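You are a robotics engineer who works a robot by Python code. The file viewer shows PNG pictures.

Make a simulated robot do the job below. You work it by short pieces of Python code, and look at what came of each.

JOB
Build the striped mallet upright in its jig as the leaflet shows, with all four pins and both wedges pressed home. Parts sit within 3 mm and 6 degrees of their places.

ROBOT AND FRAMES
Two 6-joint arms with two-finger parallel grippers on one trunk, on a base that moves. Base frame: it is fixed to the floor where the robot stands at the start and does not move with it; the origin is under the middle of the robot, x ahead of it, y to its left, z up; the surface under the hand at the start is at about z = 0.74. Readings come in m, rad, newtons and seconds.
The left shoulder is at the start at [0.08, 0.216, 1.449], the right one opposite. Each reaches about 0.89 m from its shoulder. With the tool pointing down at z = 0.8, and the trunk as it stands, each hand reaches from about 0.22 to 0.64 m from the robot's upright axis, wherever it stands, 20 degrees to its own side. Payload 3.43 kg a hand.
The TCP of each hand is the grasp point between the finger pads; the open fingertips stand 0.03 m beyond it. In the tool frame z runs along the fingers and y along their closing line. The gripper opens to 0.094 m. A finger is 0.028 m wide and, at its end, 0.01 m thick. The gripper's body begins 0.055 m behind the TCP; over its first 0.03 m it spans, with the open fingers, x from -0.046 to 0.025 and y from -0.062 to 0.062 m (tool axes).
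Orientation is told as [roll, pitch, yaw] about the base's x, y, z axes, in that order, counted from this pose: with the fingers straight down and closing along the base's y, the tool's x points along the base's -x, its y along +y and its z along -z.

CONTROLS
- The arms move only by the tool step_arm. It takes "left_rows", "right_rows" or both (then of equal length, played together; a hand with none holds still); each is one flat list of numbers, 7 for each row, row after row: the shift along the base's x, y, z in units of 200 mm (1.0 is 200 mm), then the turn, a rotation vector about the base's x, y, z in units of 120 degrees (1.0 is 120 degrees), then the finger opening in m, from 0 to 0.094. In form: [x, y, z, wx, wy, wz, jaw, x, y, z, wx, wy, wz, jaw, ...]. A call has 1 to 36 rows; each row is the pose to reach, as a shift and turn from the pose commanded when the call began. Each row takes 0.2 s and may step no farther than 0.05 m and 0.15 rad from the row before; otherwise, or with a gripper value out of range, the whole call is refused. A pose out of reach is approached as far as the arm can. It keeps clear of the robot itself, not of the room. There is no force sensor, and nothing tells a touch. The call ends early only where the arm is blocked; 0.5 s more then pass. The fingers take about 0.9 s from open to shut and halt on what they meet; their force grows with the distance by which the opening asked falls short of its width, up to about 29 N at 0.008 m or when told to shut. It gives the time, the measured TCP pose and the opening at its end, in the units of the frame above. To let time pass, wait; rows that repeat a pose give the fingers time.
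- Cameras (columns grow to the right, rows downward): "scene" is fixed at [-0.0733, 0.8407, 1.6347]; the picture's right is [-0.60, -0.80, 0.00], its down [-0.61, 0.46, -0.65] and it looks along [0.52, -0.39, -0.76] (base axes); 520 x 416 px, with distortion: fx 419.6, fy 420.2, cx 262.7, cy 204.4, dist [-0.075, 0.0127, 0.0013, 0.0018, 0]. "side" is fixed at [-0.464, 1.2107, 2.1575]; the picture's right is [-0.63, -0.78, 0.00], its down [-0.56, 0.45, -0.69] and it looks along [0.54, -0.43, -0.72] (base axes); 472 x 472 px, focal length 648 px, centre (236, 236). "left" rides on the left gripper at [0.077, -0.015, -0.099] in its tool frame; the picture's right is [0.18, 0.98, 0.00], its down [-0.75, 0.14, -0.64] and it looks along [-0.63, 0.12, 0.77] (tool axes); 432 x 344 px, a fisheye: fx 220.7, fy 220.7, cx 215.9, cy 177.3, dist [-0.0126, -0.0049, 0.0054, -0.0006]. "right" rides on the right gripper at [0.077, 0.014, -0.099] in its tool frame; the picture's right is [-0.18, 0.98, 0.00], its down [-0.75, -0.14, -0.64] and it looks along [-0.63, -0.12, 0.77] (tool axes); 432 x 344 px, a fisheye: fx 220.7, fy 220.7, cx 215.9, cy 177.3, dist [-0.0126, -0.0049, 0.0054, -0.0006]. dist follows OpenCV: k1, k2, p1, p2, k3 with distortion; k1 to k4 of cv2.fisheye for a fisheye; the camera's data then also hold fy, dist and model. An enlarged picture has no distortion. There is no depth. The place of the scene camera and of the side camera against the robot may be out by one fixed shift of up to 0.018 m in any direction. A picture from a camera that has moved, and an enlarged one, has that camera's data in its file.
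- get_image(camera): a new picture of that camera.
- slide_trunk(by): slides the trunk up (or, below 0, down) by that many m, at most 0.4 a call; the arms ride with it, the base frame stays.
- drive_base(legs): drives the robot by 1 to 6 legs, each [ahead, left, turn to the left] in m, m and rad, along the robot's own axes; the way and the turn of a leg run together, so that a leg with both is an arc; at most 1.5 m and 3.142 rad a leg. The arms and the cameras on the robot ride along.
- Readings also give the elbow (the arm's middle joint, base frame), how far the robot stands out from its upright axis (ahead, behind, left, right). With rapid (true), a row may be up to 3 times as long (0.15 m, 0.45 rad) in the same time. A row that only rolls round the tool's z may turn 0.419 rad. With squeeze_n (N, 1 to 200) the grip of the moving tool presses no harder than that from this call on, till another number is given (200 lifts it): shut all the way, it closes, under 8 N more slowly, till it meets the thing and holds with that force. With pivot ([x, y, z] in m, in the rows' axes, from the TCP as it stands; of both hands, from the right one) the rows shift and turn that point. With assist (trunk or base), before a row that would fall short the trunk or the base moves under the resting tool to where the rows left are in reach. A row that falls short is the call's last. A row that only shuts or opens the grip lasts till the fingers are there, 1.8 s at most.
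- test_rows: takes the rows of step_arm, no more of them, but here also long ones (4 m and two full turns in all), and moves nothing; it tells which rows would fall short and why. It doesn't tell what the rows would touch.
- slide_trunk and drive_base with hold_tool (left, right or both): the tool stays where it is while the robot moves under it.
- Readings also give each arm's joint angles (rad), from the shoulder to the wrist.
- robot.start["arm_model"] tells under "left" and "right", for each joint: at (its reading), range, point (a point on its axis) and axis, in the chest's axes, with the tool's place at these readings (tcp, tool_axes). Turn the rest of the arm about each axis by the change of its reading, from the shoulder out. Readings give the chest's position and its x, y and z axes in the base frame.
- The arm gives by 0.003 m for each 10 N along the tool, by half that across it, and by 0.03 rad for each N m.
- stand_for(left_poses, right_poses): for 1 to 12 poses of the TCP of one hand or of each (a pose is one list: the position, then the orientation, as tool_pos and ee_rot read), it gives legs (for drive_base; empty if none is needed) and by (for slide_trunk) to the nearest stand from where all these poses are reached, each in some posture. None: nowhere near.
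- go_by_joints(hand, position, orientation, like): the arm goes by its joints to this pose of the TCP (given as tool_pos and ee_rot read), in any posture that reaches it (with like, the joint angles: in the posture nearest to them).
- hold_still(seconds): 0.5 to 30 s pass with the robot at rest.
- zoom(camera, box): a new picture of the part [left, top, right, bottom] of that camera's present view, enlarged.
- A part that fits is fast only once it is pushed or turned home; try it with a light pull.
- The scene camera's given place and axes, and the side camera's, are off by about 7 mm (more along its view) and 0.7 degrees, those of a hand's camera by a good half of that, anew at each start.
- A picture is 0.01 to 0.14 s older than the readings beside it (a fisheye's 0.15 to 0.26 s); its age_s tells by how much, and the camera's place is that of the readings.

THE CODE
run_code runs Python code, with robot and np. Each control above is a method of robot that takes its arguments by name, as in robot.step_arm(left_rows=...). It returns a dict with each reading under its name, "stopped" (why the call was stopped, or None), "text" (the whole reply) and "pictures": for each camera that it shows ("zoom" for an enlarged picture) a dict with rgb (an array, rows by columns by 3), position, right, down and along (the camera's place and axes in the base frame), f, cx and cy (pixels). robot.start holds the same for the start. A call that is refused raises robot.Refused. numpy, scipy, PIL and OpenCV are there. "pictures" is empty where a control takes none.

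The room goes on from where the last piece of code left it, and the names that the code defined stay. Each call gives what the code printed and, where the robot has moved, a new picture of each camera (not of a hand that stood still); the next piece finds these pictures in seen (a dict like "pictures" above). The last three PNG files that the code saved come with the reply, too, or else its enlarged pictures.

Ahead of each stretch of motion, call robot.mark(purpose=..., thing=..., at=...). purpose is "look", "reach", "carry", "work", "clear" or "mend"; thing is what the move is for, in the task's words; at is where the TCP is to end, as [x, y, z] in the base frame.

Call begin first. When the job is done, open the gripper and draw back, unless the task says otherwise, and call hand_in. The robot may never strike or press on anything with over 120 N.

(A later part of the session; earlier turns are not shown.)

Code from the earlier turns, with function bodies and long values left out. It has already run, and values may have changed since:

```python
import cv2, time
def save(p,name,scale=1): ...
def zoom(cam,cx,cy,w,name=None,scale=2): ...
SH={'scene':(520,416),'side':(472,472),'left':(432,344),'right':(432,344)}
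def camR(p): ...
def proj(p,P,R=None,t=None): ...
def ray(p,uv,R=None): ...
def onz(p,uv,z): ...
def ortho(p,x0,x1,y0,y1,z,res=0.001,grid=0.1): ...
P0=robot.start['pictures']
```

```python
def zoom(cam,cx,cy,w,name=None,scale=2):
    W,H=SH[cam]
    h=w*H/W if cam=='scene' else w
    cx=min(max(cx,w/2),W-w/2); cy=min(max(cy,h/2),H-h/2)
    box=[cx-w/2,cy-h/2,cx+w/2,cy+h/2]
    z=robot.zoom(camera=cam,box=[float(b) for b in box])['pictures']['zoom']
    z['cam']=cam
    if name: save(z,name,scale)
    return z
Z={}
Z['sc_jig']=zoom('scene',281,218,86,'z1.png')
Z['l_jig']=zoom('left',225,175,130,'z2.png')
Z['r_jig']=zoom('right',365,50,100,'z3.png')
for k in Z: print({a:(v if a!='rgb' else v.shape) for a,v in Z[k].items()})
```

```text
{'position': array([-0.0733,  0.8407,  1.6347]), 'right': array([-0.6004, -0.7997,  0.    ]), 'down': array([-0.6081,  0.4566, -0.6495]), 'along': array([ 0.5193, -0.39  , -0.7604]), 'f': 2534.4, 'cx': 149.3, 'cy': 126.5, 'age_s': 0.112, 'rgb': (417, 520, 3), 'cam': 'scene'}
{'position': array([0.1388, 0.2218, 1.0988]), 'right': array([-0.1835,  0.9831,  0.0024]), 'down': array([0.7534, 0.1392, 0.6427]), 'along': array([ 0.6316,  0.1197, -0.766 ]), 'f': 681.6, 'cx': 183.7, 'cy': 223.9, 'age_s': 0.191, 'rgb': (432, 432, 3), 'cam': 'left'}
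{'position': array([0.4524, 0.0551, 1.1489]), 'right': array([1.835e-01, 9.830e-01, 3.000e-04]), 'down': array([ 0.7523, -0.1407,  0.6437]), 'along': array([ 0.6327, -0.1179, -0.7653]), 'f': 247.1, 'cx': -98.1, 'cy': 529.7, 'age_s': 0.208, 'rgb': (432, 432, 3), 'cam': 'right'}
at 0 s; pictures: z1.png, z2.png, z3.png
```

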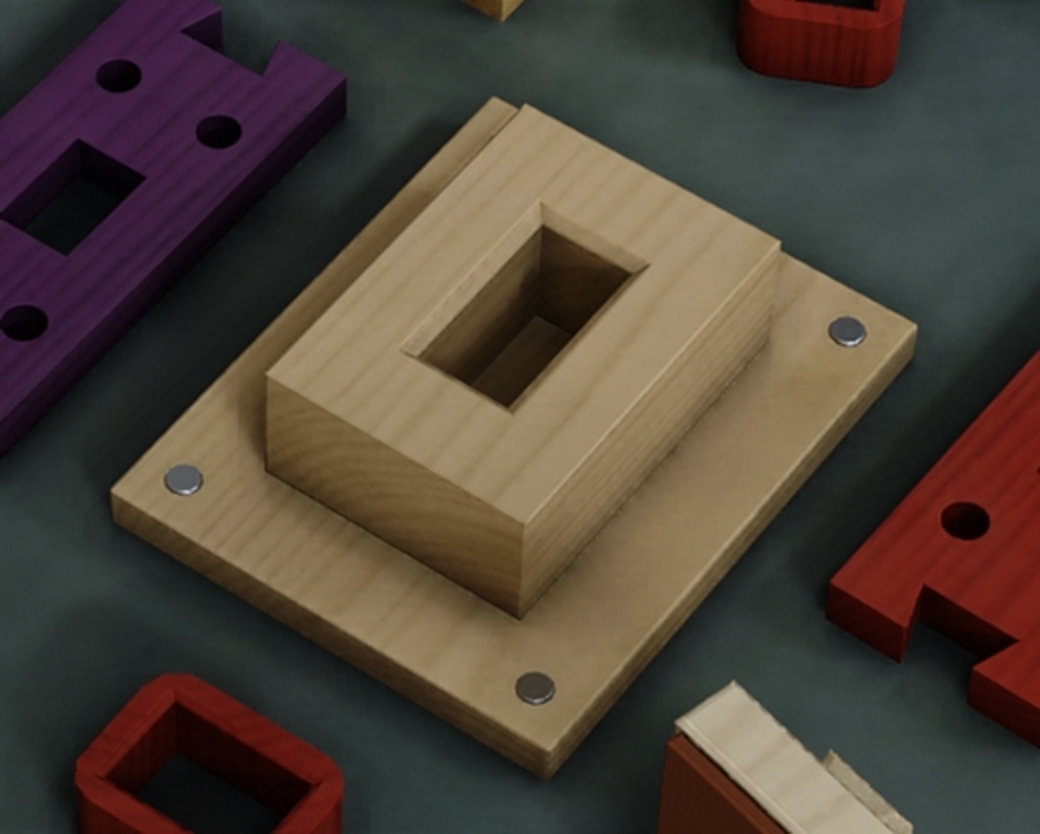

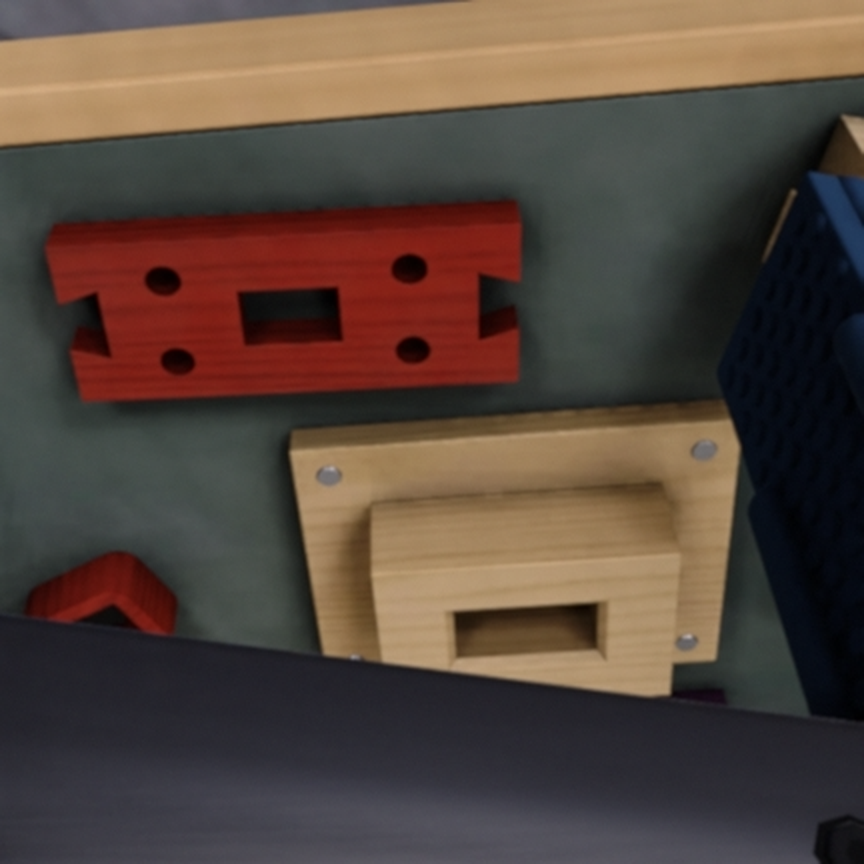

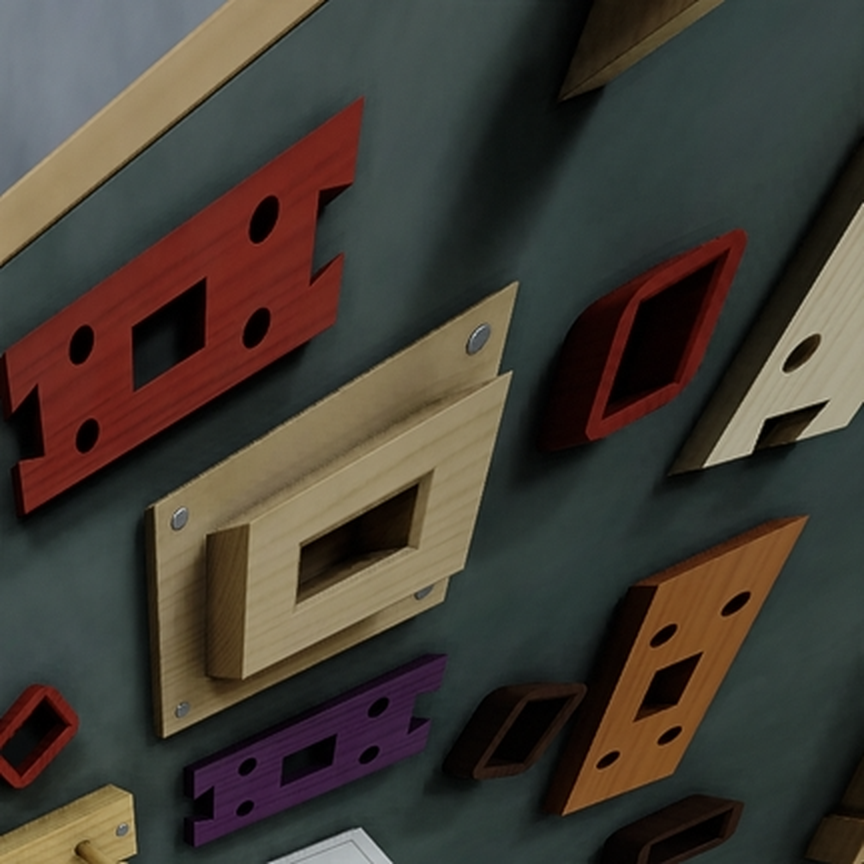

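```python
lib=r'''
import numpy as np, cv2
from scipy.spatial.transform import Rotation as Rot
from scipy.optimize import least_squares
from scipy.ndimage import map_coordinates, gaussian_filter
def rv(v): return Rot.from_rotvec(np.asarray(v,float)).as_matrix()
def Rz(a): c,s=np.cos(a),np.sin(a); return np.array([[c,-s,0],[s,c,0],[0,0,1.]])
def rect(a,b,cx=0,cy=0): return np.array([[a/2,b/2],[-a/2,b/2],[-a/2,-b/2],[a/2,-b/2]])+[cx,cy]
def circ(r,cx=0,cy=0,n=16):
    t=np.arange(n)*2*np.pi/n; r=r/np.cos(np.pi/n); return np.stack([cx+r*np.cos(t),cy+r*np.sin(t)],1)
def rrect(a,b,r,n=3):
    o=[]
    for k,(sx,sy) in enumerate([(1,1),(-1,1),(-1,-1),(1,-1)]):
        for t in np.linspace(0,np.pi/2,n+1)+k*np.pi/2: o.append([sx*(a/2-r)+r*np.cos(t),sy*(b/2-r)+r*np.sin(t)])
    return np.array(o)
def z3(p,z): return np.c_[p,np.full(len(p),z)]
class M:
    # edges (A,B,tag) and faces (lists of loops)
    def __init__(s,faces=True): s.A=[];s.B=[];s.tag=[];s.F=[];s.wf=faces
    def loop(s,P,tag):
        s.A.append(P);s.B.append(np.roll(P,-1,0));s.tag+= [tag]*len(P)
    def seg(s,A,B,tag):
        A=np.atleast_2d(A);B=np.atleast_2d(B);s.A.append(A);s.B.append(B);s.tag+=[tag]*len(A)
    def face(s,*loops):
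        if s.wf: s.F.append(list(loops))
    def wall(s,P,Q):
        if s.wf:
            for i in range(len(P)):
                j=(i+1)%len(P); s.F.append([np.array([P[i],P[j],Q[j],Q[i]])])
    def prism(s,outer,holes,z0,z1,tag='',vert=True,T=None):
        f=(lambda p:p) if T is None else T
        tops=[];bots=[]
        for k,l in enumerate([outer]+list(holes)):
            a=f(z3(l,z1));b=f(z3(l,z0));tops.append(a);bots.append(b)
            h='' if k==0 else 'h'
            s.loop(a,tag+h+'top'); s.loop(b,tag+h+'bot')
            if vert and (len(l)<=12): s.seg(a,b,tag+h+'vert')
            s.wall(a,b)
        s.face(*tops); s.face(*bots)
    def done(s,R,t):
        s.A=np.concatenate(s.A)@R.T+t; s.B=np.concatenate(s.B)@R.T+t
        s.F=[[l@R.T+t for l in f] for f in s.F]; return s
def occluded(C,P,F,eps=0.0004):
    D=P-C; L=np.linalg.norm(D,axis=1); D=D/L[:,None]; occ=np.zeros(len(P),bool)
    for f in F:
        l=f[0]; c=l.mean(0); n=np.cross(l-c,np.roll(l,-1,0)-c).sum(0); nn=np.linalg.norm(n)
        if nn<1e-12: continue
        n/=nn; dn=D@n
        with np.errstate(all='ignore'): t=((c-C)@n)/dn
        ok=np.where((t>0)&(t<L-eps)&~occ)[0]
        if not len(ok): continue
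        X=C+D[ok]*t[ok,None]; ax=np.argmax(np.abs(n)); keep=[i for i in range(3) if i!=ax]; x=X[:,keep]
        a=np.concatenate([q[:,keep] for q in f]); b=np.concatenate([np.roll(q[:,keep],-1,0) for q in f])
        with np.errstate(all='ignore'):
            cr=((a[None,:,1]>x[:,None,1])!=(b[None,:,1]>x[:,None,1]))&(x[:,None,0]<(b[:,0]-a[:,0])[None]*(x[:,None,1]-a[None,:,1])/(b[:,1]-a[:,1])[None]+a[None,:,0])
        occ[ok[cr.sum(1)%2==1]]=True
    return occ
'''
open('lib1.py','w').write(lib); exec(lib)
PAR={}; PRI={}
def setp(n,v,sig=None):
    PAR[n]=float(v)
    if sig is not None: PRI[n]=(float(v),sig)
def g3(p,n): return np.array([p.get(n+'0',0.),p.get(n+'1',0.),p.get(n+'2',0.)])
def k3(n): return [n+'0',n+'1',n+'2']
for c in ['scene','side']:
    for i in range(3): setp(c+'.t%d'%i,0,0.015); setp(c+'.r%d'%i,0,0.012)
for c in ['left','right']:
    for i in range(3): setp(c+'.t%d'%i,0,0.003); setp(c+'.r%d'%i,0,0.006)
def campose(pic,p=None):
    p=PAR if p is None else p
    if '_R' not in pic: pic['_R']=camR(pic)
    c=pic['cam']; R=pic['_R']; t=np.array(pic.get('_t',pic['position']),float)
    if c in('scene','side'): return R@rv(g3(p,c+'.r')), t+g3(p,c+'.t')
    v=pic.get('view','')
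    Rv=rv(g3(p,v+'.r'))
    return Rv@R@rv(g3(p,c+'.r')), t+R@g3(p,c+'.t')+g3(p,v+'.t')
def pj(pic,P,p=None):
    R,t=campose(pic,p); return proj(pic,P,R,t)
def onz(pic,uv,z):
    R,t=campose(pic); d=ray(pic,uv,R); return t+d*(z-t[2])/d[2]
def h2(u,v,s=2): return np.array([(u+.5)/s-.5,(v+.5)/s-.5])
def solve(names,resf,loss='linear',verbose=True,fs=1.0):
    x0=np.array([PAR.get(n,0.) for n in names]); pr=[(i,)+PRI[n] for i,n in enumerate(names) if n in PRI]
    def f(x):
        p=dict(PAR); p.update(zip(names,x)); r=resf(p)
        if loss!='linear': r=np.sign(r)*fs*np.sqrt(np.log1p((r/fs)**2))
        return np.concatenate([r,[(x[i]-m)/s for i,m,s in pr]])
    s=least_squares(f,x0,x_scale=1e-3,diff_step=None,max_nfev=30)
    PAR.update(zip(names,s.x))
    try: sd=np.sqrt(np.diag(np.linalg.pinv(s.jac.T@s.jac)))
    except Exception: sd=np.zeros(len(names))
    if verbose: print(' '.join('%s=%.2f(%.2f)'%(n,PAR[n]*1000,d*1000) for n,d in zip(names,sd)))
    return dict(zip(names,sd))
for n,v in dict(x=0.47,y=0.345,yaw=1.85,Lb=.14,Wb=.11,Tb=.012,Lk=.09,Wk=.066,H=.05,pa=.05,pb=.028).items(): setp('jig.'+n,v)
setp('tz',0.74,0.01)
man=[('sc_jig','k',1,1,527,523),('sc_jig','k',1,-1,266,374),('sc_jig','k',-1,-1,525,104),('sc_jig','k',-1,1,781,242),
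('sc_jig','b',1,1,550,752),('sc_jig','b',1,-1,111,491),('sc_jig','b',-1,-1,494,97),('sc_jig','b',-1,1,917,326),
('sc_jig','0',1,1,548,780),('sc_jig','0',1,-1,112,520),('sc_jig','0',-1,1,913,353),
('sc_jig','p',1,1,510,413),('sc_jig','p',1,-1,400,351),('sc_jig','p',-1,-1,541,202),('sc_jig','p',-1,1,650,265),
('l_jig','k',1,1,679,553),('l_jig','k',-1,1,372,574),('l_jig','k',1,-1,670,696),('l_jig','b',-1,1,291,449),('l_jig','b',1,-1,717,661),
('l_jig','p',-1,1,447,611),('l_jig','p',1,1,607,600),('l_jig','p',1,-1,606,658),('l_jig','p',-1,-1,450,665),
('r_jig','k',-1,1,248,524),('r_jig','k',1,1,512,371),('r_jig','k',1,-1,463,569),('r_jig','k',-1,-1,243,679),
('r_jig','b',-1,1,154,505),('r_jig','b',1,1,518,281),('r_jig','b',-1,-1,162,738),('r_jig','b',1,-1,443,600)]
def resf(p):
    o=[]
    for pic,k,sx,sy,u,v in man:
        a,b,z={'k':('Lk','Wk',p['jig.H']),'b':('Lb','Wb',p['jig.Tb']),'0':('Lb','Wb',0),'p':('pa','pb',p['jig.H'])}[k]
        X=Rz(p['jig.yaw'])@[sx*p['jig.'+a]/2,sy*p['jig.'+b]/2,z]+[p['jig.x'],p['jig.y'],p['tz']]
        o.append((pj(Z[pic],X,p)-h2(u,v))/0.7)
    return np.concatenate(o)
names=[n for n in PAR if not n.startswith('side')]
solve(names,resf); print(np.round(resf(PAR),1))
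```

```text
scene.t0=-2.64(5.67) scene.r0=5.28(3.27) scene.t1=-16.21(7.98) scene.r1=8.44(4.32) scene.t2=9.95(6.56) scene.r2=1.58(3.60) left.t0=0.50(2.46) left.r0=1.18(4.33) left.t1=0.43(2.54) left.r1=-1.91(4.33) left.t2=-1.19(2.42) left.r2=-9.08(3.85) right.t0=0.35(2.43) right.r0=-2.77(3.92) right.t1=-0.48(2.65) right.r1=-5.96(4.16) right.t2=1.45(2.47) right.r2=2.29(4.26) jig.x=469.70(3.06) jig.y=339.73(3.16) jig.yaw=1854.94(4.39) jig.Lb=149.73(1.47) jig.Wb=119.55(1.20) jig.Tb=10.29(0.39) jig.Lk=99.99(1.00) jig.Wk=69.85(0.74) jig.H=45.73(0.59) jig.pa=54.10(0.60) jig.pb=29.54(0.42) tz=738.10(4.53)
[ 0.   0.5 -0.1 -0.4  0.2  0.3 -0.4 -0.4 -0.3  0.3 -0.1  0.2 -0.3  0.2
  0.4 -0.5 -0.4 -0.1 -0.1 -0.4  0.2  0.5  0.8  0.2  0.9  0.1 -0.2  1.2
 -0.6 -1.6  0.9 -0.1 -0.2 -1.2 -0.1 -1.9  0.5  0.7 -0.2 -0.9 -1.3 -0.5
  0.3  0.3 -0.1  1.   0.1  2.5  0.8 -0.9 -0.5 -0.  -0.3 -0.1 -0.7  0.1
  0.   0.5  0.1 -0.3  0.7  0.1 -0.   0.8]
at 0 s; pictures: none, as the robot has not moved
```

```python
lib=r'''
OBJ={}   # name -> model kind
HELD={}  # name -> hand
def opose(n,p):
    R=rv([p.get(n+'.rx',0.),p.get(n+'.ry',0.),0])@Rz(p[n+'.yaw'])
    return R,np.array([p[n+'.x'],p[n+'.y'],p['tz']+p.get(n+'.z',0.)])
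def m_jig(m,n,p):
    g=lambda k:p['jig.'+k]
    m.prism(rect(g('Lb'),g('Wb')),[],0,g('Tb'),'b')
    o=rect(g('Lk'),g('Wk'));a=z3(o,g('H'));b=z3(o,g('Tb'))
    m.loop(a,'top');m.loop(b,'bot');m.seg(a,b,'vert');m.wall(a,b)
    c=z3(rect(g('pa'),g('pb')),g('H'));d=z3(rect(g('qa'),g('qb')),g('H')-g('ch'));e=z3(rect(g('qa'),g('qb')),g('fl'))
    m.loop(c,'ch');m.loop(d,'pk');m.loop(e,'fl');m.wall(c,d);m.wall(d,e);m.face(a,c);m.face(e)
def plate_outline(p,notch):
    L,W=p['pl.L']/2,p['pl.W']/2
    if not notch: return rect(2*L,2*W)
    a,b,d=p['pl.na']/2,p['pl.nb']/2,p['pl.nd']
    h=np.array([[L,-W],[L,-a],[L-d,-b],[L-d,b],[L,a],[L,W]])
    return np.r_[h,-h]
def m_plate(m,n,p,notch=True):
    hs=[rect(p['pl.ha'],p['pl.hb'])]+[circ(p['pl.r'],sx*p['pl.px'],sy*p['pl.py']) for sx in(1,-1) for sy in(1,-1)]
    m.prism(plate_outline(p,notch),hs,0,p.get(n+'.T',p['pl.T']))
def m_ring(m,n,p):
    m.prism(rrect(p['rg.a'],p['rg.b'],p['rg.r']),[rect(p['rg.ha'],p['rg.hb'])],0,p['rg.h'])
KIND={'jig':m_jig,'plate':m_plate,'flat':lambda m,n,p:m_plate(m,n,p,False),'ring':m_ring}
def model(n,p=None,faces=True,pic=None):
    p=PAR if p is None else p
    m=M(faces); KIND[OBJ[n]](m,n,p); R,t=opose(n,p)
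    return m.done(R,t)
def grip_faces(pic):
    return []
def samples(pic,n,others=None,step=4,tags=None):
    m=model(n,pic=pic); R,C=campose(pic); H,W=pic['rgb'].shape[:2]
    a=pj(pic,m.A);b=pj(pic,m.B); l=np.linalg.norm(b-a,axis=1)
    front=((m.A-C)@R[:,2]>0.01)&((m.B-C)@R[:,2]>0.01)
    I=[];T=[]
    for i in range(len(l)):
        if not front[i] or (tags is not None and not tags(m.tag[i])): continue
        k=int(min(60,max(1,l[i]/step))); t=(np.arange(k)+.5)/k
        if l[i]>16: t=t[(t*l[i]>3)&((1-t)*l[i]>3)]
        I+=[i]*len(t);T+=list(t)
    I=np.array(I,int);T=np.array(T)
    P=m.A[I]+(m.B[I]-m.A[I])*T[:,None]; uv=pj(pic,P)
    ok=(uv[:,0]>5)&(uv[:,0]<W-6)&(uv[:,1]>5)&(uv[:,1]<H-6)
    I,T,P,uv=I[ok],T[ok],P[ok],uv[ok]
    if len(I)==0: return I,T,uv,uv
    F=list(m.F)+grip_faces(pic)
    for o in (others if others is not None else [o for o in OBJ if o!=n]):
        if o==n: continue
        mo=model(o,pic=pic); 
        if ((mo.A-C)@R[:,2]).min()>0.01:
            u=pj(pic,mo.A)
            if (u.min(0)>uv.max(0)).any() or (u.max(0)<uv.min(0)).any(): continue
        F+=mo.F
    ok=~occluded(C,P,F); I,T,P,uv=I[ok],T[ok],P[ok],uv[ok]
    if 'mask' in pic and len(I):
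        ok=~pic['mask'][uv[:,1].astype(int),uv[:,0].astype(int)]; I,T,P,uv=I[ok],T[ok],P[ok],uv[ok]
    d=pj(pic,P+(m.B[I]-m.A[I])*1e-3)-uv; d/=np.linalg.norm(d,axis=1)[:,None]+1e-12
    return I,T,uv,np.c_[-d[:,1],d[:,0]]
def gimg(pic):
    if '_g' not in pic:
        x=np.sqrt(pic['rgb'].astype(np.float32)/255+0.01); pic['_g']=cv2.GaussianBlur(x,(0,0),0.7)
    return pic['_g']
def measure(pic,n,rng=4,others=None,tags=None,thr=0.006,step=4):
    I,T,uv,N=samples(pic,n,others,step,tags)
    if len(I)==0: return None
    g=gimg(pic); s=np.arange(-rng-1,rng+1.01,0.25); D=np.c_[N[:,1],-N[:,0]]; pr=0
    for o in(-1.2,0,1.2):
        X=(uv[:,None]+N[:,None]*s[None,:,None]+D[:,None]*o).astype(np.float32)
        pr=pr+np.stack([map_coordinates(g[...,c],[X[...,1],X[...,0]],order=1,mode='nearest') for c in range(3)],-1)/3
    gr=np.linalg.norm(pr[:,4:]-pr[:,:-4],axis=2); s=s[2:-2]
    pk=np.zeros_like(gr,bool); pk[:,1:-1]=(gr[:,1:-1]>=gr[:,:-2])&(gr[:,1:-1]>gr[:,2:])
    sc=gr*pk*np.exp(-0.5*(s/(rng*0.7))**2); j=sc.argmax(1); k=np.arange(len(j)); ok=(sc[k,j]>0)&(gr[k,j]>thr)
    j=np.clip(j,1,len(s)-2); y0,y1,y2=gr[k,j-1],gr[k,j],gr[k,j+1]
    off=s[j]+0.25*np.clip(0.5*(y0-y2)/(y0-2*y1+y2-1e-12),-1,1)
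    w=np.clip(y1/0.04,0.2,1)
    return dict(pic=pic,n=n,I=I[ok],T=T[ok],uv=(uv+N*off[:,None])[ok],N=N[ok],w=w[ok],tot=len(I))
def eres(obs,p,raw=False):
    ms={};o=[]
    for ob in obs:
        key=(ob['n'],ob['pic'].get('view') if ob['n'] in HELD else None)
        if key not in ms: ms[key]=model(ob['n'],p,False,ob['pic'])
        m=ms[key];I=ob['I']; P=m.A[I]+(m.B[I]-m.A[I])*ob['T'][:,None]
        r=((pj(ob['pic'],P,p)-ob['uv'])*ob['N']).sum(1)
        o.append(r if raw else r*ob['w']/0.6)
    return o if raw else np.concatenate(o)
def fit(pairs,names,rngs=(8,4,2),tags=None,verbose=True,extra=None,others=None,step=4):
    for rg in rngs:
        obs=[measure(pic,n,rg,others=others,tags=tags,step=step) for pic,n in pairs]; obs=[o for o in obs if o is not None and len(o['I'])>3]
        sc=max(1,rg/2.5)
        sd=solve(names,lambda p:np.r_[eres(obs,p)/sc,(extra(p) if extra else [])],loss='c',verbose=verbose and rg==rngs[-1])
    if verbose: print('; '.join('%s/%s %d/%d med %.2f'%(o['pic']['cam'],o['n'],len(r),o['tot'],np.median(np.abs(r))) for o,r in zip(obs,eres(obs,PAR,True))))
    return obs
def overlay(pic,names,scale=2,others=None,gamma=1.0):
    im=(255*(pic['rgb']/255.)**gamma).astype(np.uint8)
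    im=cv2.resize(im,None,fx=scale,fy=scale,interpolation=cv2.INTER_CUBIC)
    for n in names:
        I,T,uv,N=samples(pic,n,others,step=3)
        for u in uv:
            q=np.round(((u+.5)*scale-.5)*16).astype(int); cv2.circle(im,(int(q[0]),int(q[1])),12,(0,255,0),-1,cv2.LINE_AA,4)
    return im
def tile(ims,cols):
    h=max(i.shape[0] for i in ims);w=max(i.shape[1] for i in ims);rows=(len(ims)+cols-1)//cols
    o=np.zeros((h*rows,w*cols,3),np.uint8)
    for k,i in enumerate(ims): o[k//cols*h:k//cols*h+i.shape[0],k%cols*w:k%cols*w+i.shape[1]]=i
    return o
def addobj(n,kind,x,y,yaw):
    OBJ[n]=kind; setp(n+'.x',x);setp(n+'.y',y);setp(n+'.yaw',np.radians(yaw))
def xyw(*ns): return [n+k for n in ns for k in('.x','.y','.yaw')]
'''
open('lib2.py','w').write(lib); exec(lib)
OBJ['jig']='jig'
for n,v in dict(qa=.048,qb=.024,ch=.003,fl=.010).items(): setp('jig.'+n,v)
for n,v in dict(L=.14,W=.06,T=.014,na=.02,nb=.028,nd=.012,ha=.03,hb=.02,r=.005,px=.037,py=.015).items(): setp('pl.'+n,v)
for n,v in dict(a=.051,b=.037,r=.007,ha=.039,hb=.025,h=.024).items(): setp('rg.'+n,v)
BASE={c:dict(P0[c],cam=c) for c in P0}
def ortho(pic,x0,x1,y0,y1,z,res=0.001,grid=0.1):
    xs=np.arange(x1,x0,-res); ys=np.arange(y1,y0,-res)
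    X,Y=np.meshgrid(xs,ys,indexing='ij')
    uv=pj(pic,np.stack([X,Y,np.full_like(X,z)],-1)).astype(np.float32)
    im=cv2.remap(pic['rgb'],uv[...,0],uv[...,1],cv2.INTER_CUBIC)
    if grid:
        for x in np.arange(np.ceil(x0/grid)*grid,x1,grid):
            r=int(round((x1-x)/res)); cv2.line(im,(0,r),(im.shape[1],r),(255,255,0),1); cv2.putText(im,'x%.3f'%x,(2,r-2),0,0.4,(255,255,0),1)
        for y in np.arange(np.ceil(y0/grid)*grid,y1,grid):
            c=int(round((y1-y)/res)); cv2.line(im,(c,0),(c,im.shape[0]),(255,255,0),1); cv2.putText(im,'y%.3f'%y,(c+2,12),0,0.4,(255,255,0),1)
    return im
zz=zoom('scene',190,270,270)
save(ortho(zz,0.2,0.85,0.15,0.9,0.752,0.0007,0.05),'z1.png')
Z['sc_red']=zoom('scene',329,222,86)
save(ortho(Z['sc_red'],0.32,0.44,0.15,0.33,0.752,0.0002,0.02),'z2.png')
Z['sd_jig']=zoom('side',262,255,78,'z3.png')
```

```text
at 0 s; pictures: z1.png, z2.png, z3.png
```

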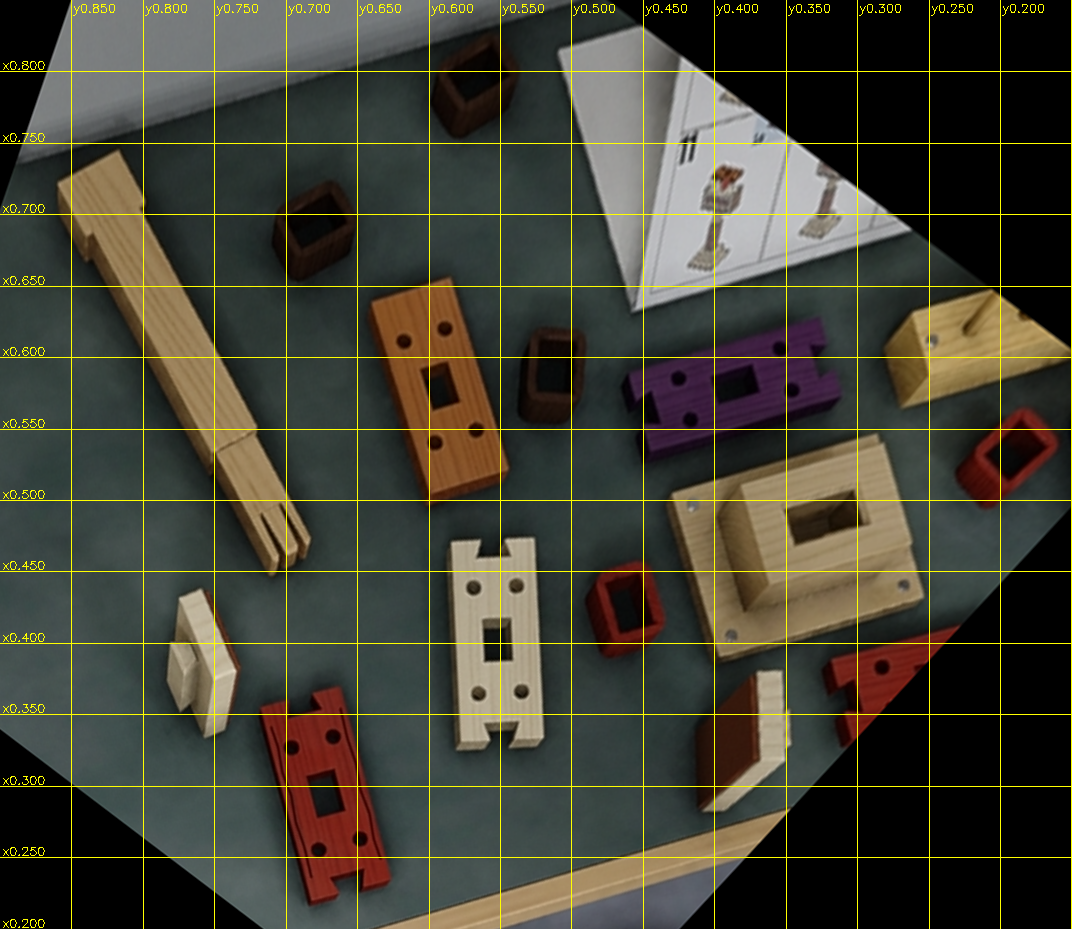

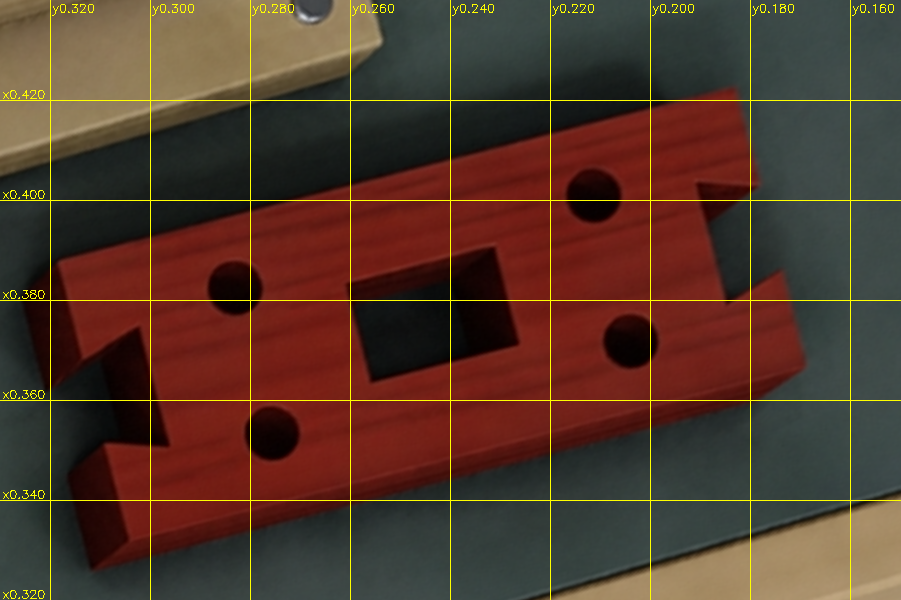

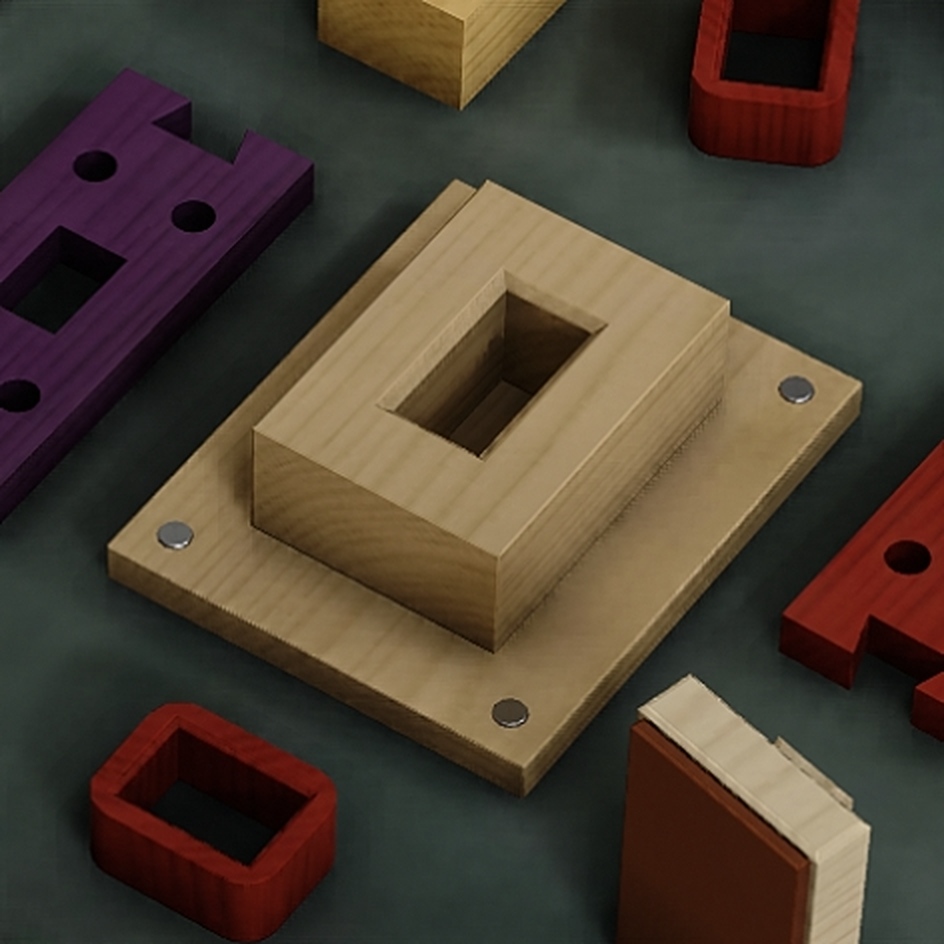

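```python
for n,v in dict(L=.14,W=.058,T=.013,na=.018,nb=.025,nd=.012,ha=.0305,hb=.0205,r=.0053,px=.037,py=.015).items(): setp('pl.'+n,v)
addobj('red','plate',0.3772,0.2437,104.5)
addobj('purple','plate',0.581,0.385,106)
addobj('cream1','plate',0.402,0.5515,2)
addobj('crack','plate',0.2955,0.672,14)
addobj('orange','flat',0.579,0.592,16.5)
# side camera from hand picked points
man=[('sd_jig','k',1,1,498,557),('sd_jig','k',1,-1,252,429),('sd_jig','k',-1,-1,487,180),('sd_jig','k',-1,1,731,301),('sd_jig','b',1,1,527,768),('sd_jig','b',1,-1,108,547),('sd_jig','b',-1,-1,456,180),('sd_jig','b',-1,1,863,384)]
solve(k3('side.t')+k3('side.r'),resf)
def zat(cam,P,w=None,name=None):
    b=BASE[cam]; uv=pj(b,np.array(P,float))
    w=w or {'scene':86,'side':78}.get(cam,72)
    z=zoom(cam,uv[0],uv[1],w,name)
    for k in('view','_t','tool'): 
        if k in b: z[k]=b[k]
    return z
def cen(n,dz=0.01): return opose(n,PAR)[1]+[0,0,dz]
for n in ['red','purple','cream1','crack','orange']:
    Z['sc_'+n]=zat('scene',cen(n)); Z['sd_'+n]=zat('side',cen(n))
    fit([(Z['sc_'+n],n)],xyw(n),verbose=False)
pl=['pl.'+k for k in 'L W T na nb nd ha hb r px py'.split()]
ns=['red','purple','cream1','crack','orange']
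fit([(Z['sc_'+n],n) for n in ns],xyw(*ns)+pl,rngs=(4,3,2))
fit([(Z['sd_'+n],n) for n in ns]+[(Z['sd_jig'],'jig')],k3('side.t')+k3('side.r'),rngs=(8,4,2))
save(tile([overlay(Z['sc_'+n],[n],1) for n in ns]+[overlay(Z['sc_jig'],['jig'],1)],3),'z1.png')
```

```text
side.t0=-11.08(4.90) side.t1=-17.46(4.64) side.t2=-3.44(5.62) side.r0=2.90(3.02) side.r1=-3.58(2.98) side.r2=-3.72(1.97)
red.x=377.55(0.03) red.y=243.19(0.03) red.yaw=1822.14(0.48) purple.x=580.87(0.03) purple.y=385.51(0.03) purple.yaw=1853.87(0.55) cream1.x=402.15(0.03) cream1.y=551.88(0.02) cream1.yaw=46.90(0.40) crack.x=294.72(0.02) crack.y=672.13(0.02) crack.yaw=258.75(0.34) orange.x=579.83(0.04) orange.y=592.13(0.02) orange.yaw=298.00(0.51) pl.L=140.08(0.04) pl.W=57.98(0.02) pl.T=13.31(0.04) pl.na=17.09(0.12) pl.nb=24.82(0.13) pl.nd=12.50(0.03) pl.ha=30.61(0.06) pl.hb=20.47(0.04) pl.r=5.33(0.02) pl.px=37.03(0.02) pl.py=15.01(0.02)
scene/red 410/410 med 0.14; scene/purple 390/390 med 0.15; scene/cream1 451/454 med 0.12; scene/crack 507/507 med 0.20; scene/orange 394/394 med 0.16
side.t0=-9.53(0.21) side.t1=-18.96(0.22) side.t2=-0.89(0.29) side.r0=1.10(0.16) side.r1=-3.72(0.14) side.r2=-4.51(0.07)
side/red 386/386 med 0.13; side/purple 377/377 med 0.21; side/cream1 412/412 med 0.12; side/crack 439/440 med 0.19; side/orange 372/372 med 0.15; side/jig 692/693 med 0.31
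at 0 s; pictures: z1.png
```

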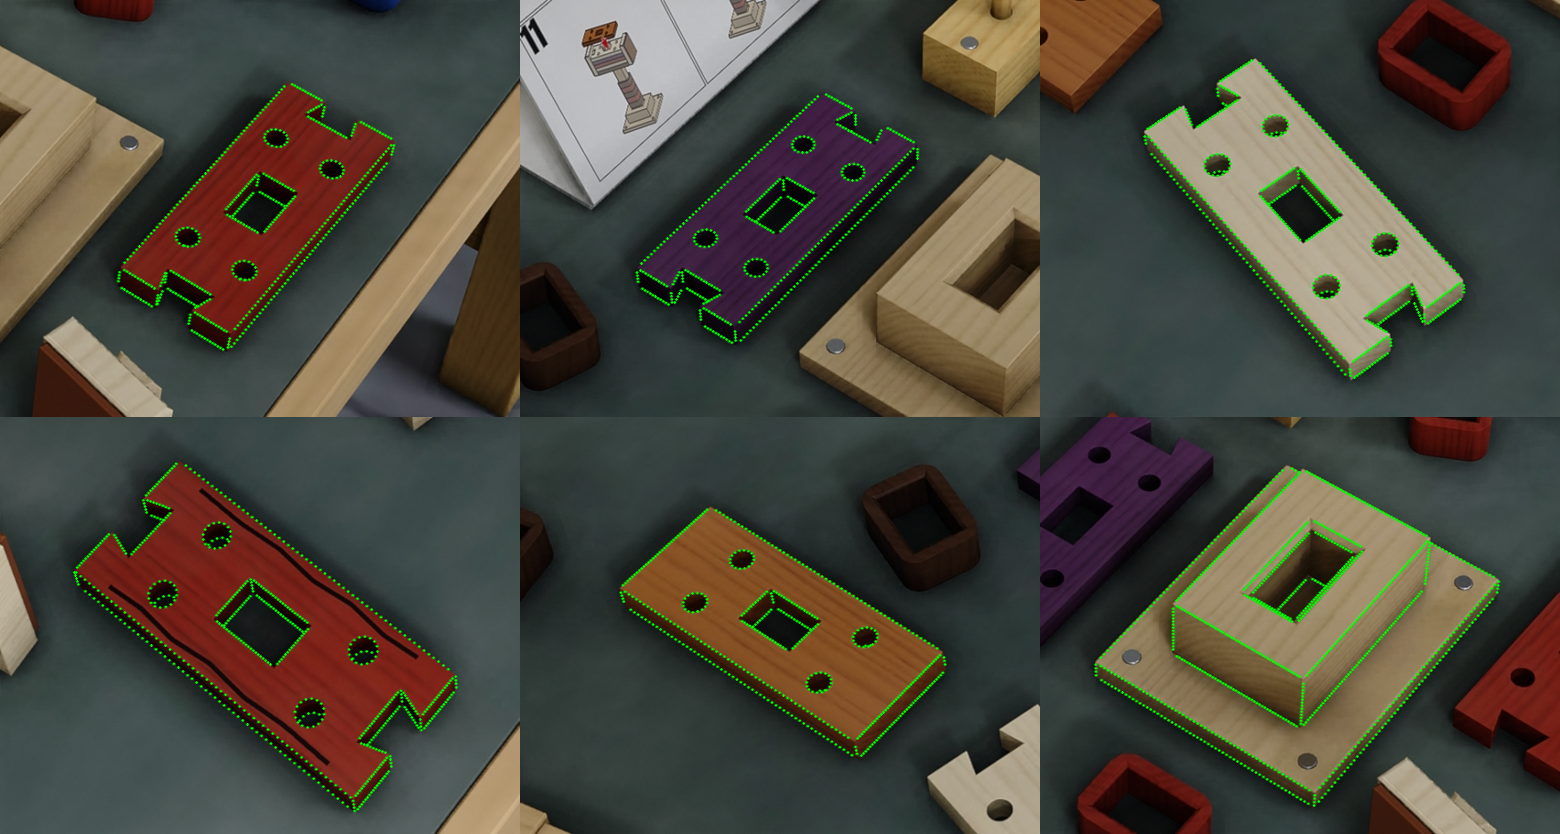

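```python
Z['sc_ht']=zat('scene',[0.50,0.715,0.75]); Z['sc_hb']=zat('scene',[0.67,0.81,0.75])
Z['sd_ht']=zat('side',[0.52,0.725,0.75]); Z['sd_hb']=zat('side',[0.67,0.81,0.75])
Z['sc_f2']=zat('scene',[0.36,0.765,0.775]);Z['sd_f2']=zat('side',[0.36,0.765,0.775])
Z['sc_f1']=zat('scene',[0.32,0.39,0.775]);Z['sd_f1']=zat('side',[0.32,0.39,0.775])
save(Z['sc_ht'],'z1.png',2);save(Z['sc_hb'],'z2.png',2)
Z['l_f2']=zoom('left',392,185,72)
Z['l_ht']=zoom('left',352,215,72)
save(tile([Z['sc_f2']['rgb'][100:320,150:370],Z['sc_f1']['rgb'][100:320,150:370],Z['l_f2']['rgb'][::2,::2],Z['l_ht']['rgb'][::2,::2]],2),'z3.png',3)
```

```text
at 0 s; pictures: z1.png, z2.png, z3.png
```

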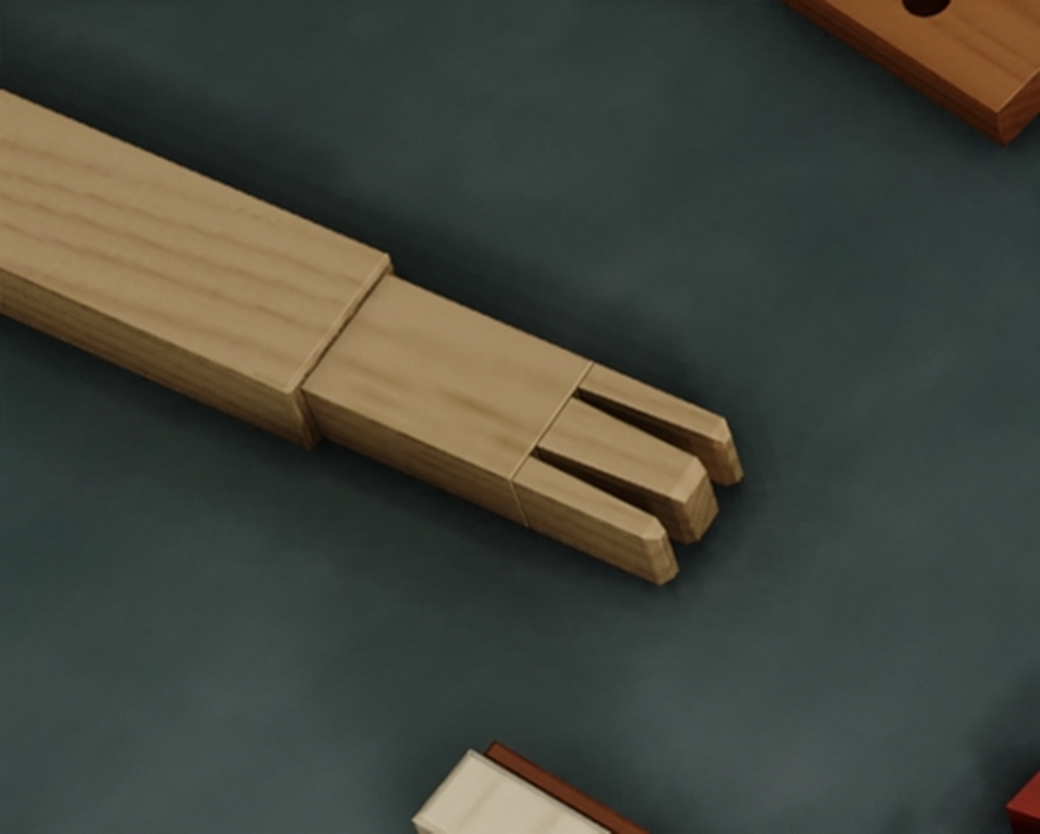

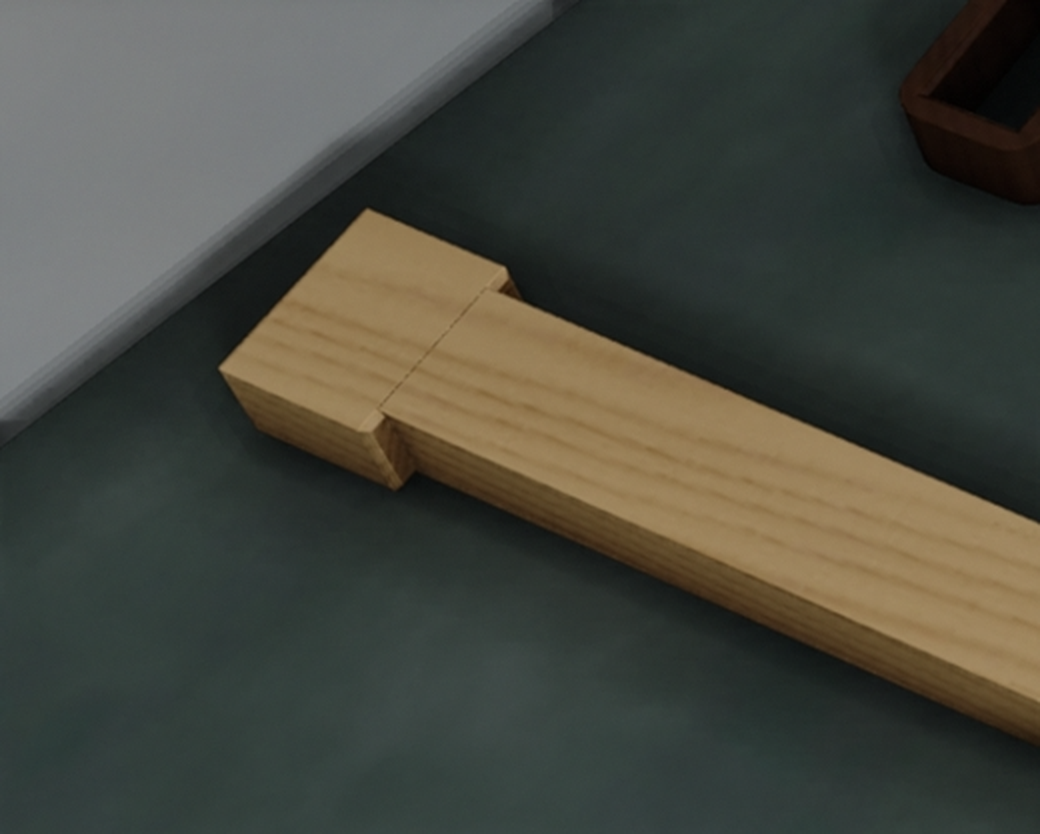

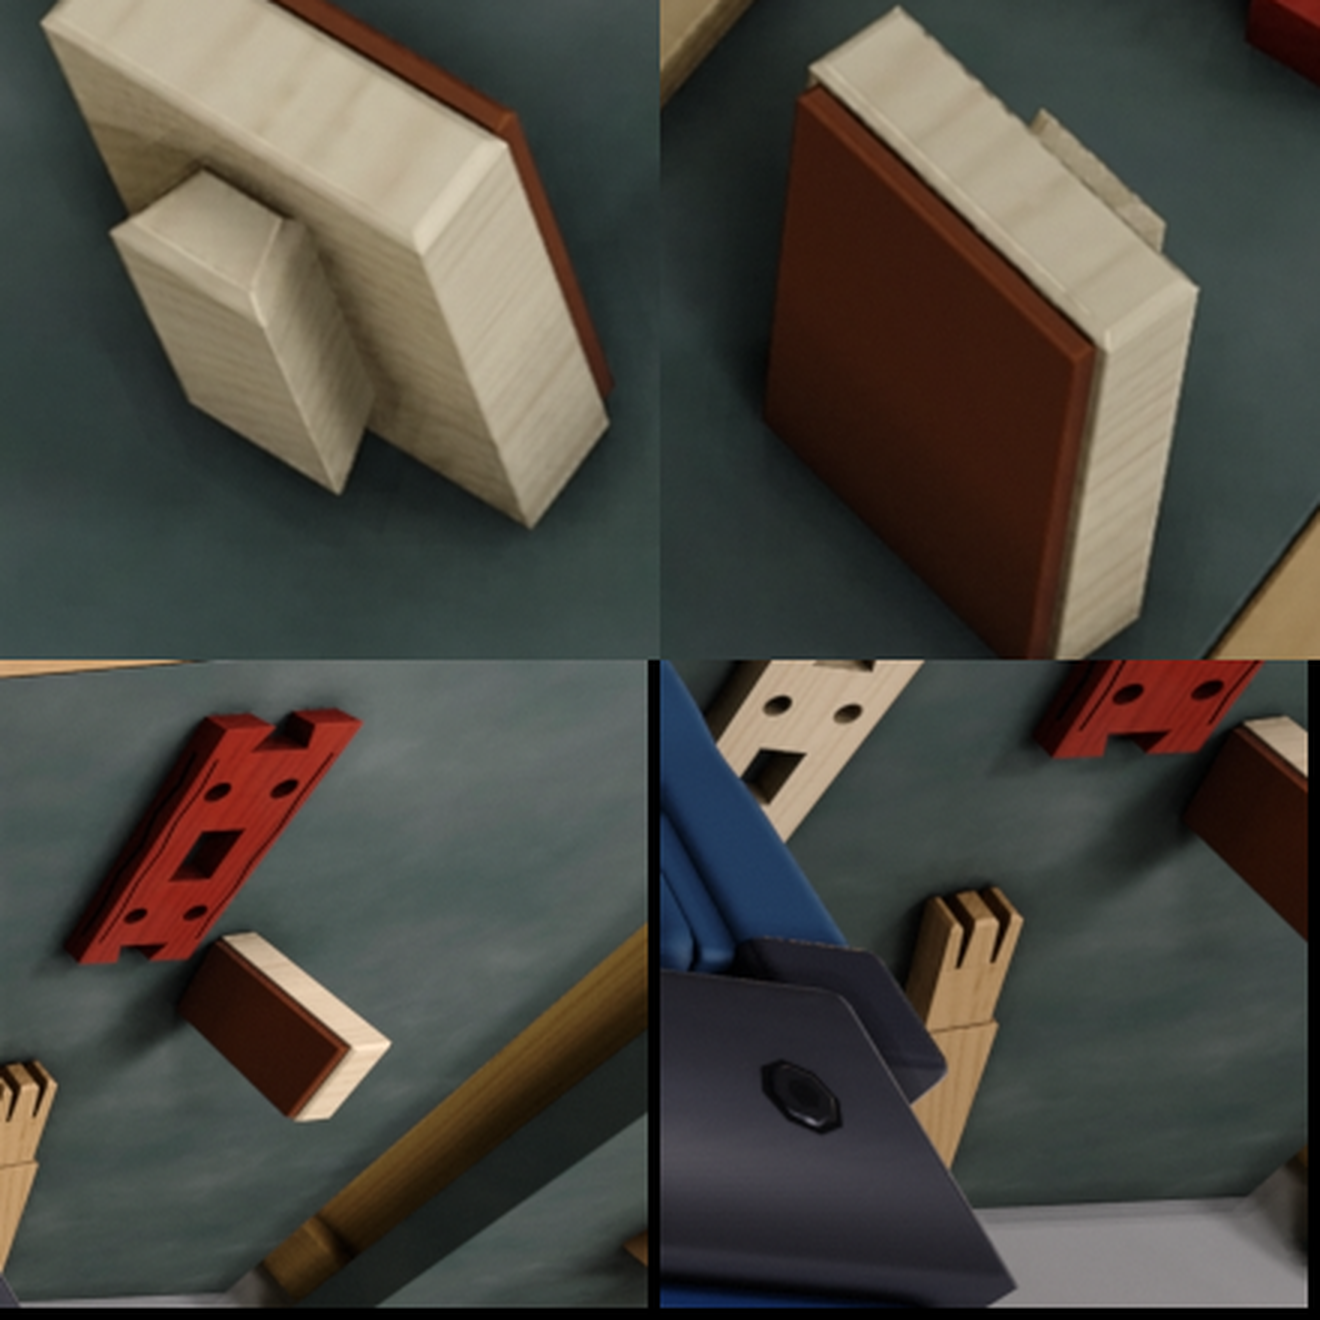

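```python
np.set_printoptions(precision=4,suppress=True,linewidth=160)
tz=PAR['tz']
def height(pic,top,bot,s=2):
    b=onz(pic,h2(*bot,s),PAR['tz']); zs=np.linspace(0,0.15,1501)
    d=np.linalg.norm(pj(pic,b+zs[:,None]*[0,0,1])-h2(*top,s),axis=1); return b,zs[d.argmin()],d.min()
print(height(Z['sc_hb'],(219,369),(256,428)))
for nm,uv in dict(b0=(219,369),b1=(367,208),b2=(503,266),b3=(360,429),s0=(381,412),s1=(487,288)).items(): print(nm,onz(Z['sc_hb'],h2(*uv),tz+0.022))
for nm,uv in dict(e0=(290,390),e1=(390,256)).items(): print(nm,onz(Z['sc_ht'],h2(*uv),tz+0.022))
for nm,uv in dict(t0=(303,389),t1=(393,274),k0=(511,478),k1=(594,363),u0=(645,538),u1=(725,417),v0=(535,447),v1=(578,389)).items(): print(nm,onz(Z['sc_ht'],h2(*uv),tz+0.020))
f=lambda u,v:(150+(u+.5)/3-.5,100+(v+.5)/3-.5)
print(height(Z['sc_f2'],f(420,250),f(531,528),1),height(Z['sc_f2'],f(510,150),f(609,425),1))
for uv in [(42,22),(420,250),(510,150)]: print(onz(Z['sc_f2'],f(*uv),tz+0.078))
for uv in [(110,233),(262,322),(207,170),(305,225)]: print('dt',onz(Z['sc_f2'],f(*uv),tz+0.063))
for uv in [(188,402),(340,493)]: print('db',onz(Z['sc_f2'],f(*uv),tz+0.014))
for uv in [(808,72),(898,7),(1199,288),(1110,350)]: print(onz(Z['sc_f1'],f(uv[0]-660,uv[1]),tz+0.078))
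Z['sc_rack1']=zat('scene',[0.625,0.21,0.78],name='z1.png');Z['sc_rack2']=zat('scene',[0.66,0.09,0.78])
Z['sd_rack1']=zat('side',[0.625,0.21,0.78]);Z['sd_rack2']=zat('side',[0.66,0.09,0.78])
Z['r_rack2']=zoom('right',245,125,72,'z2.png');Z['r_rack1']=zoom('right',312,103,72)
save(Z['sd_rack2'],'z3.png',2)
```

```text
(array([0.7125, 0.8596, 0.7381]), np.float64(0.0231), np.float64(0.06532147456471568))
b0 [0.7135 0.8597 0.7601]
b1 [0.7366 0.8173 0.7601]
b2 [0.7027 0.7991 0.7601]
b3 [0.6794 0.8408 0.7601]
s0 [0.681  0.8355 0.7601]
s1 [0.699  0.8043 0.7601]
e0 [0.5275 0.7519 0.7601]
e1 [0.5443 0.721  0.7601]
t0 [0.5274 0.7495 0.7581]
t1 [0.5413 0.7222 0.7581]
k0 [0.4832 0.7252 0.7581]
k1 [0.497  0.699  0.7581]
u0 [0.4548 0.7101 0.7581]
u1 [0.4695 0.6837 0.7581]
v0 [0.4867 0.7179 0.7581]
v1 [0.4935 0.7046 0.7581]
(array([0.3393, 0.7563, 0.7381]), np.float64(0.0818), np.float64(0.09093624860916819)) (array([0.3452, 0.7418, 0.7381]), np.float64(0.07959999999999999), np.float64(0.7354065145392835))
[0.3946 0.7784 0.8161]
[0.3413 0.756  0.8161]
[0.346  0.7414 0.8161]
dt [0.3733 0.7835 0.8011]
dt [0.3522 0.7742 0.8011]
dt [0.3735 0.7704 0.8011]
dt [0.36   0.7643 0.8011]
db [0.3733 0.7837 0.7521]
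db [0.3512 0.7741 0.7521]
[0.3464 0.4034 0.8161]
[0.3473 0.3868 0.8161]
[0.289  0.3848 0.8161]
[0.2888 0.4005 0.8161]
at 0 s; pictures: z1.png, z2.png, z3.png
```

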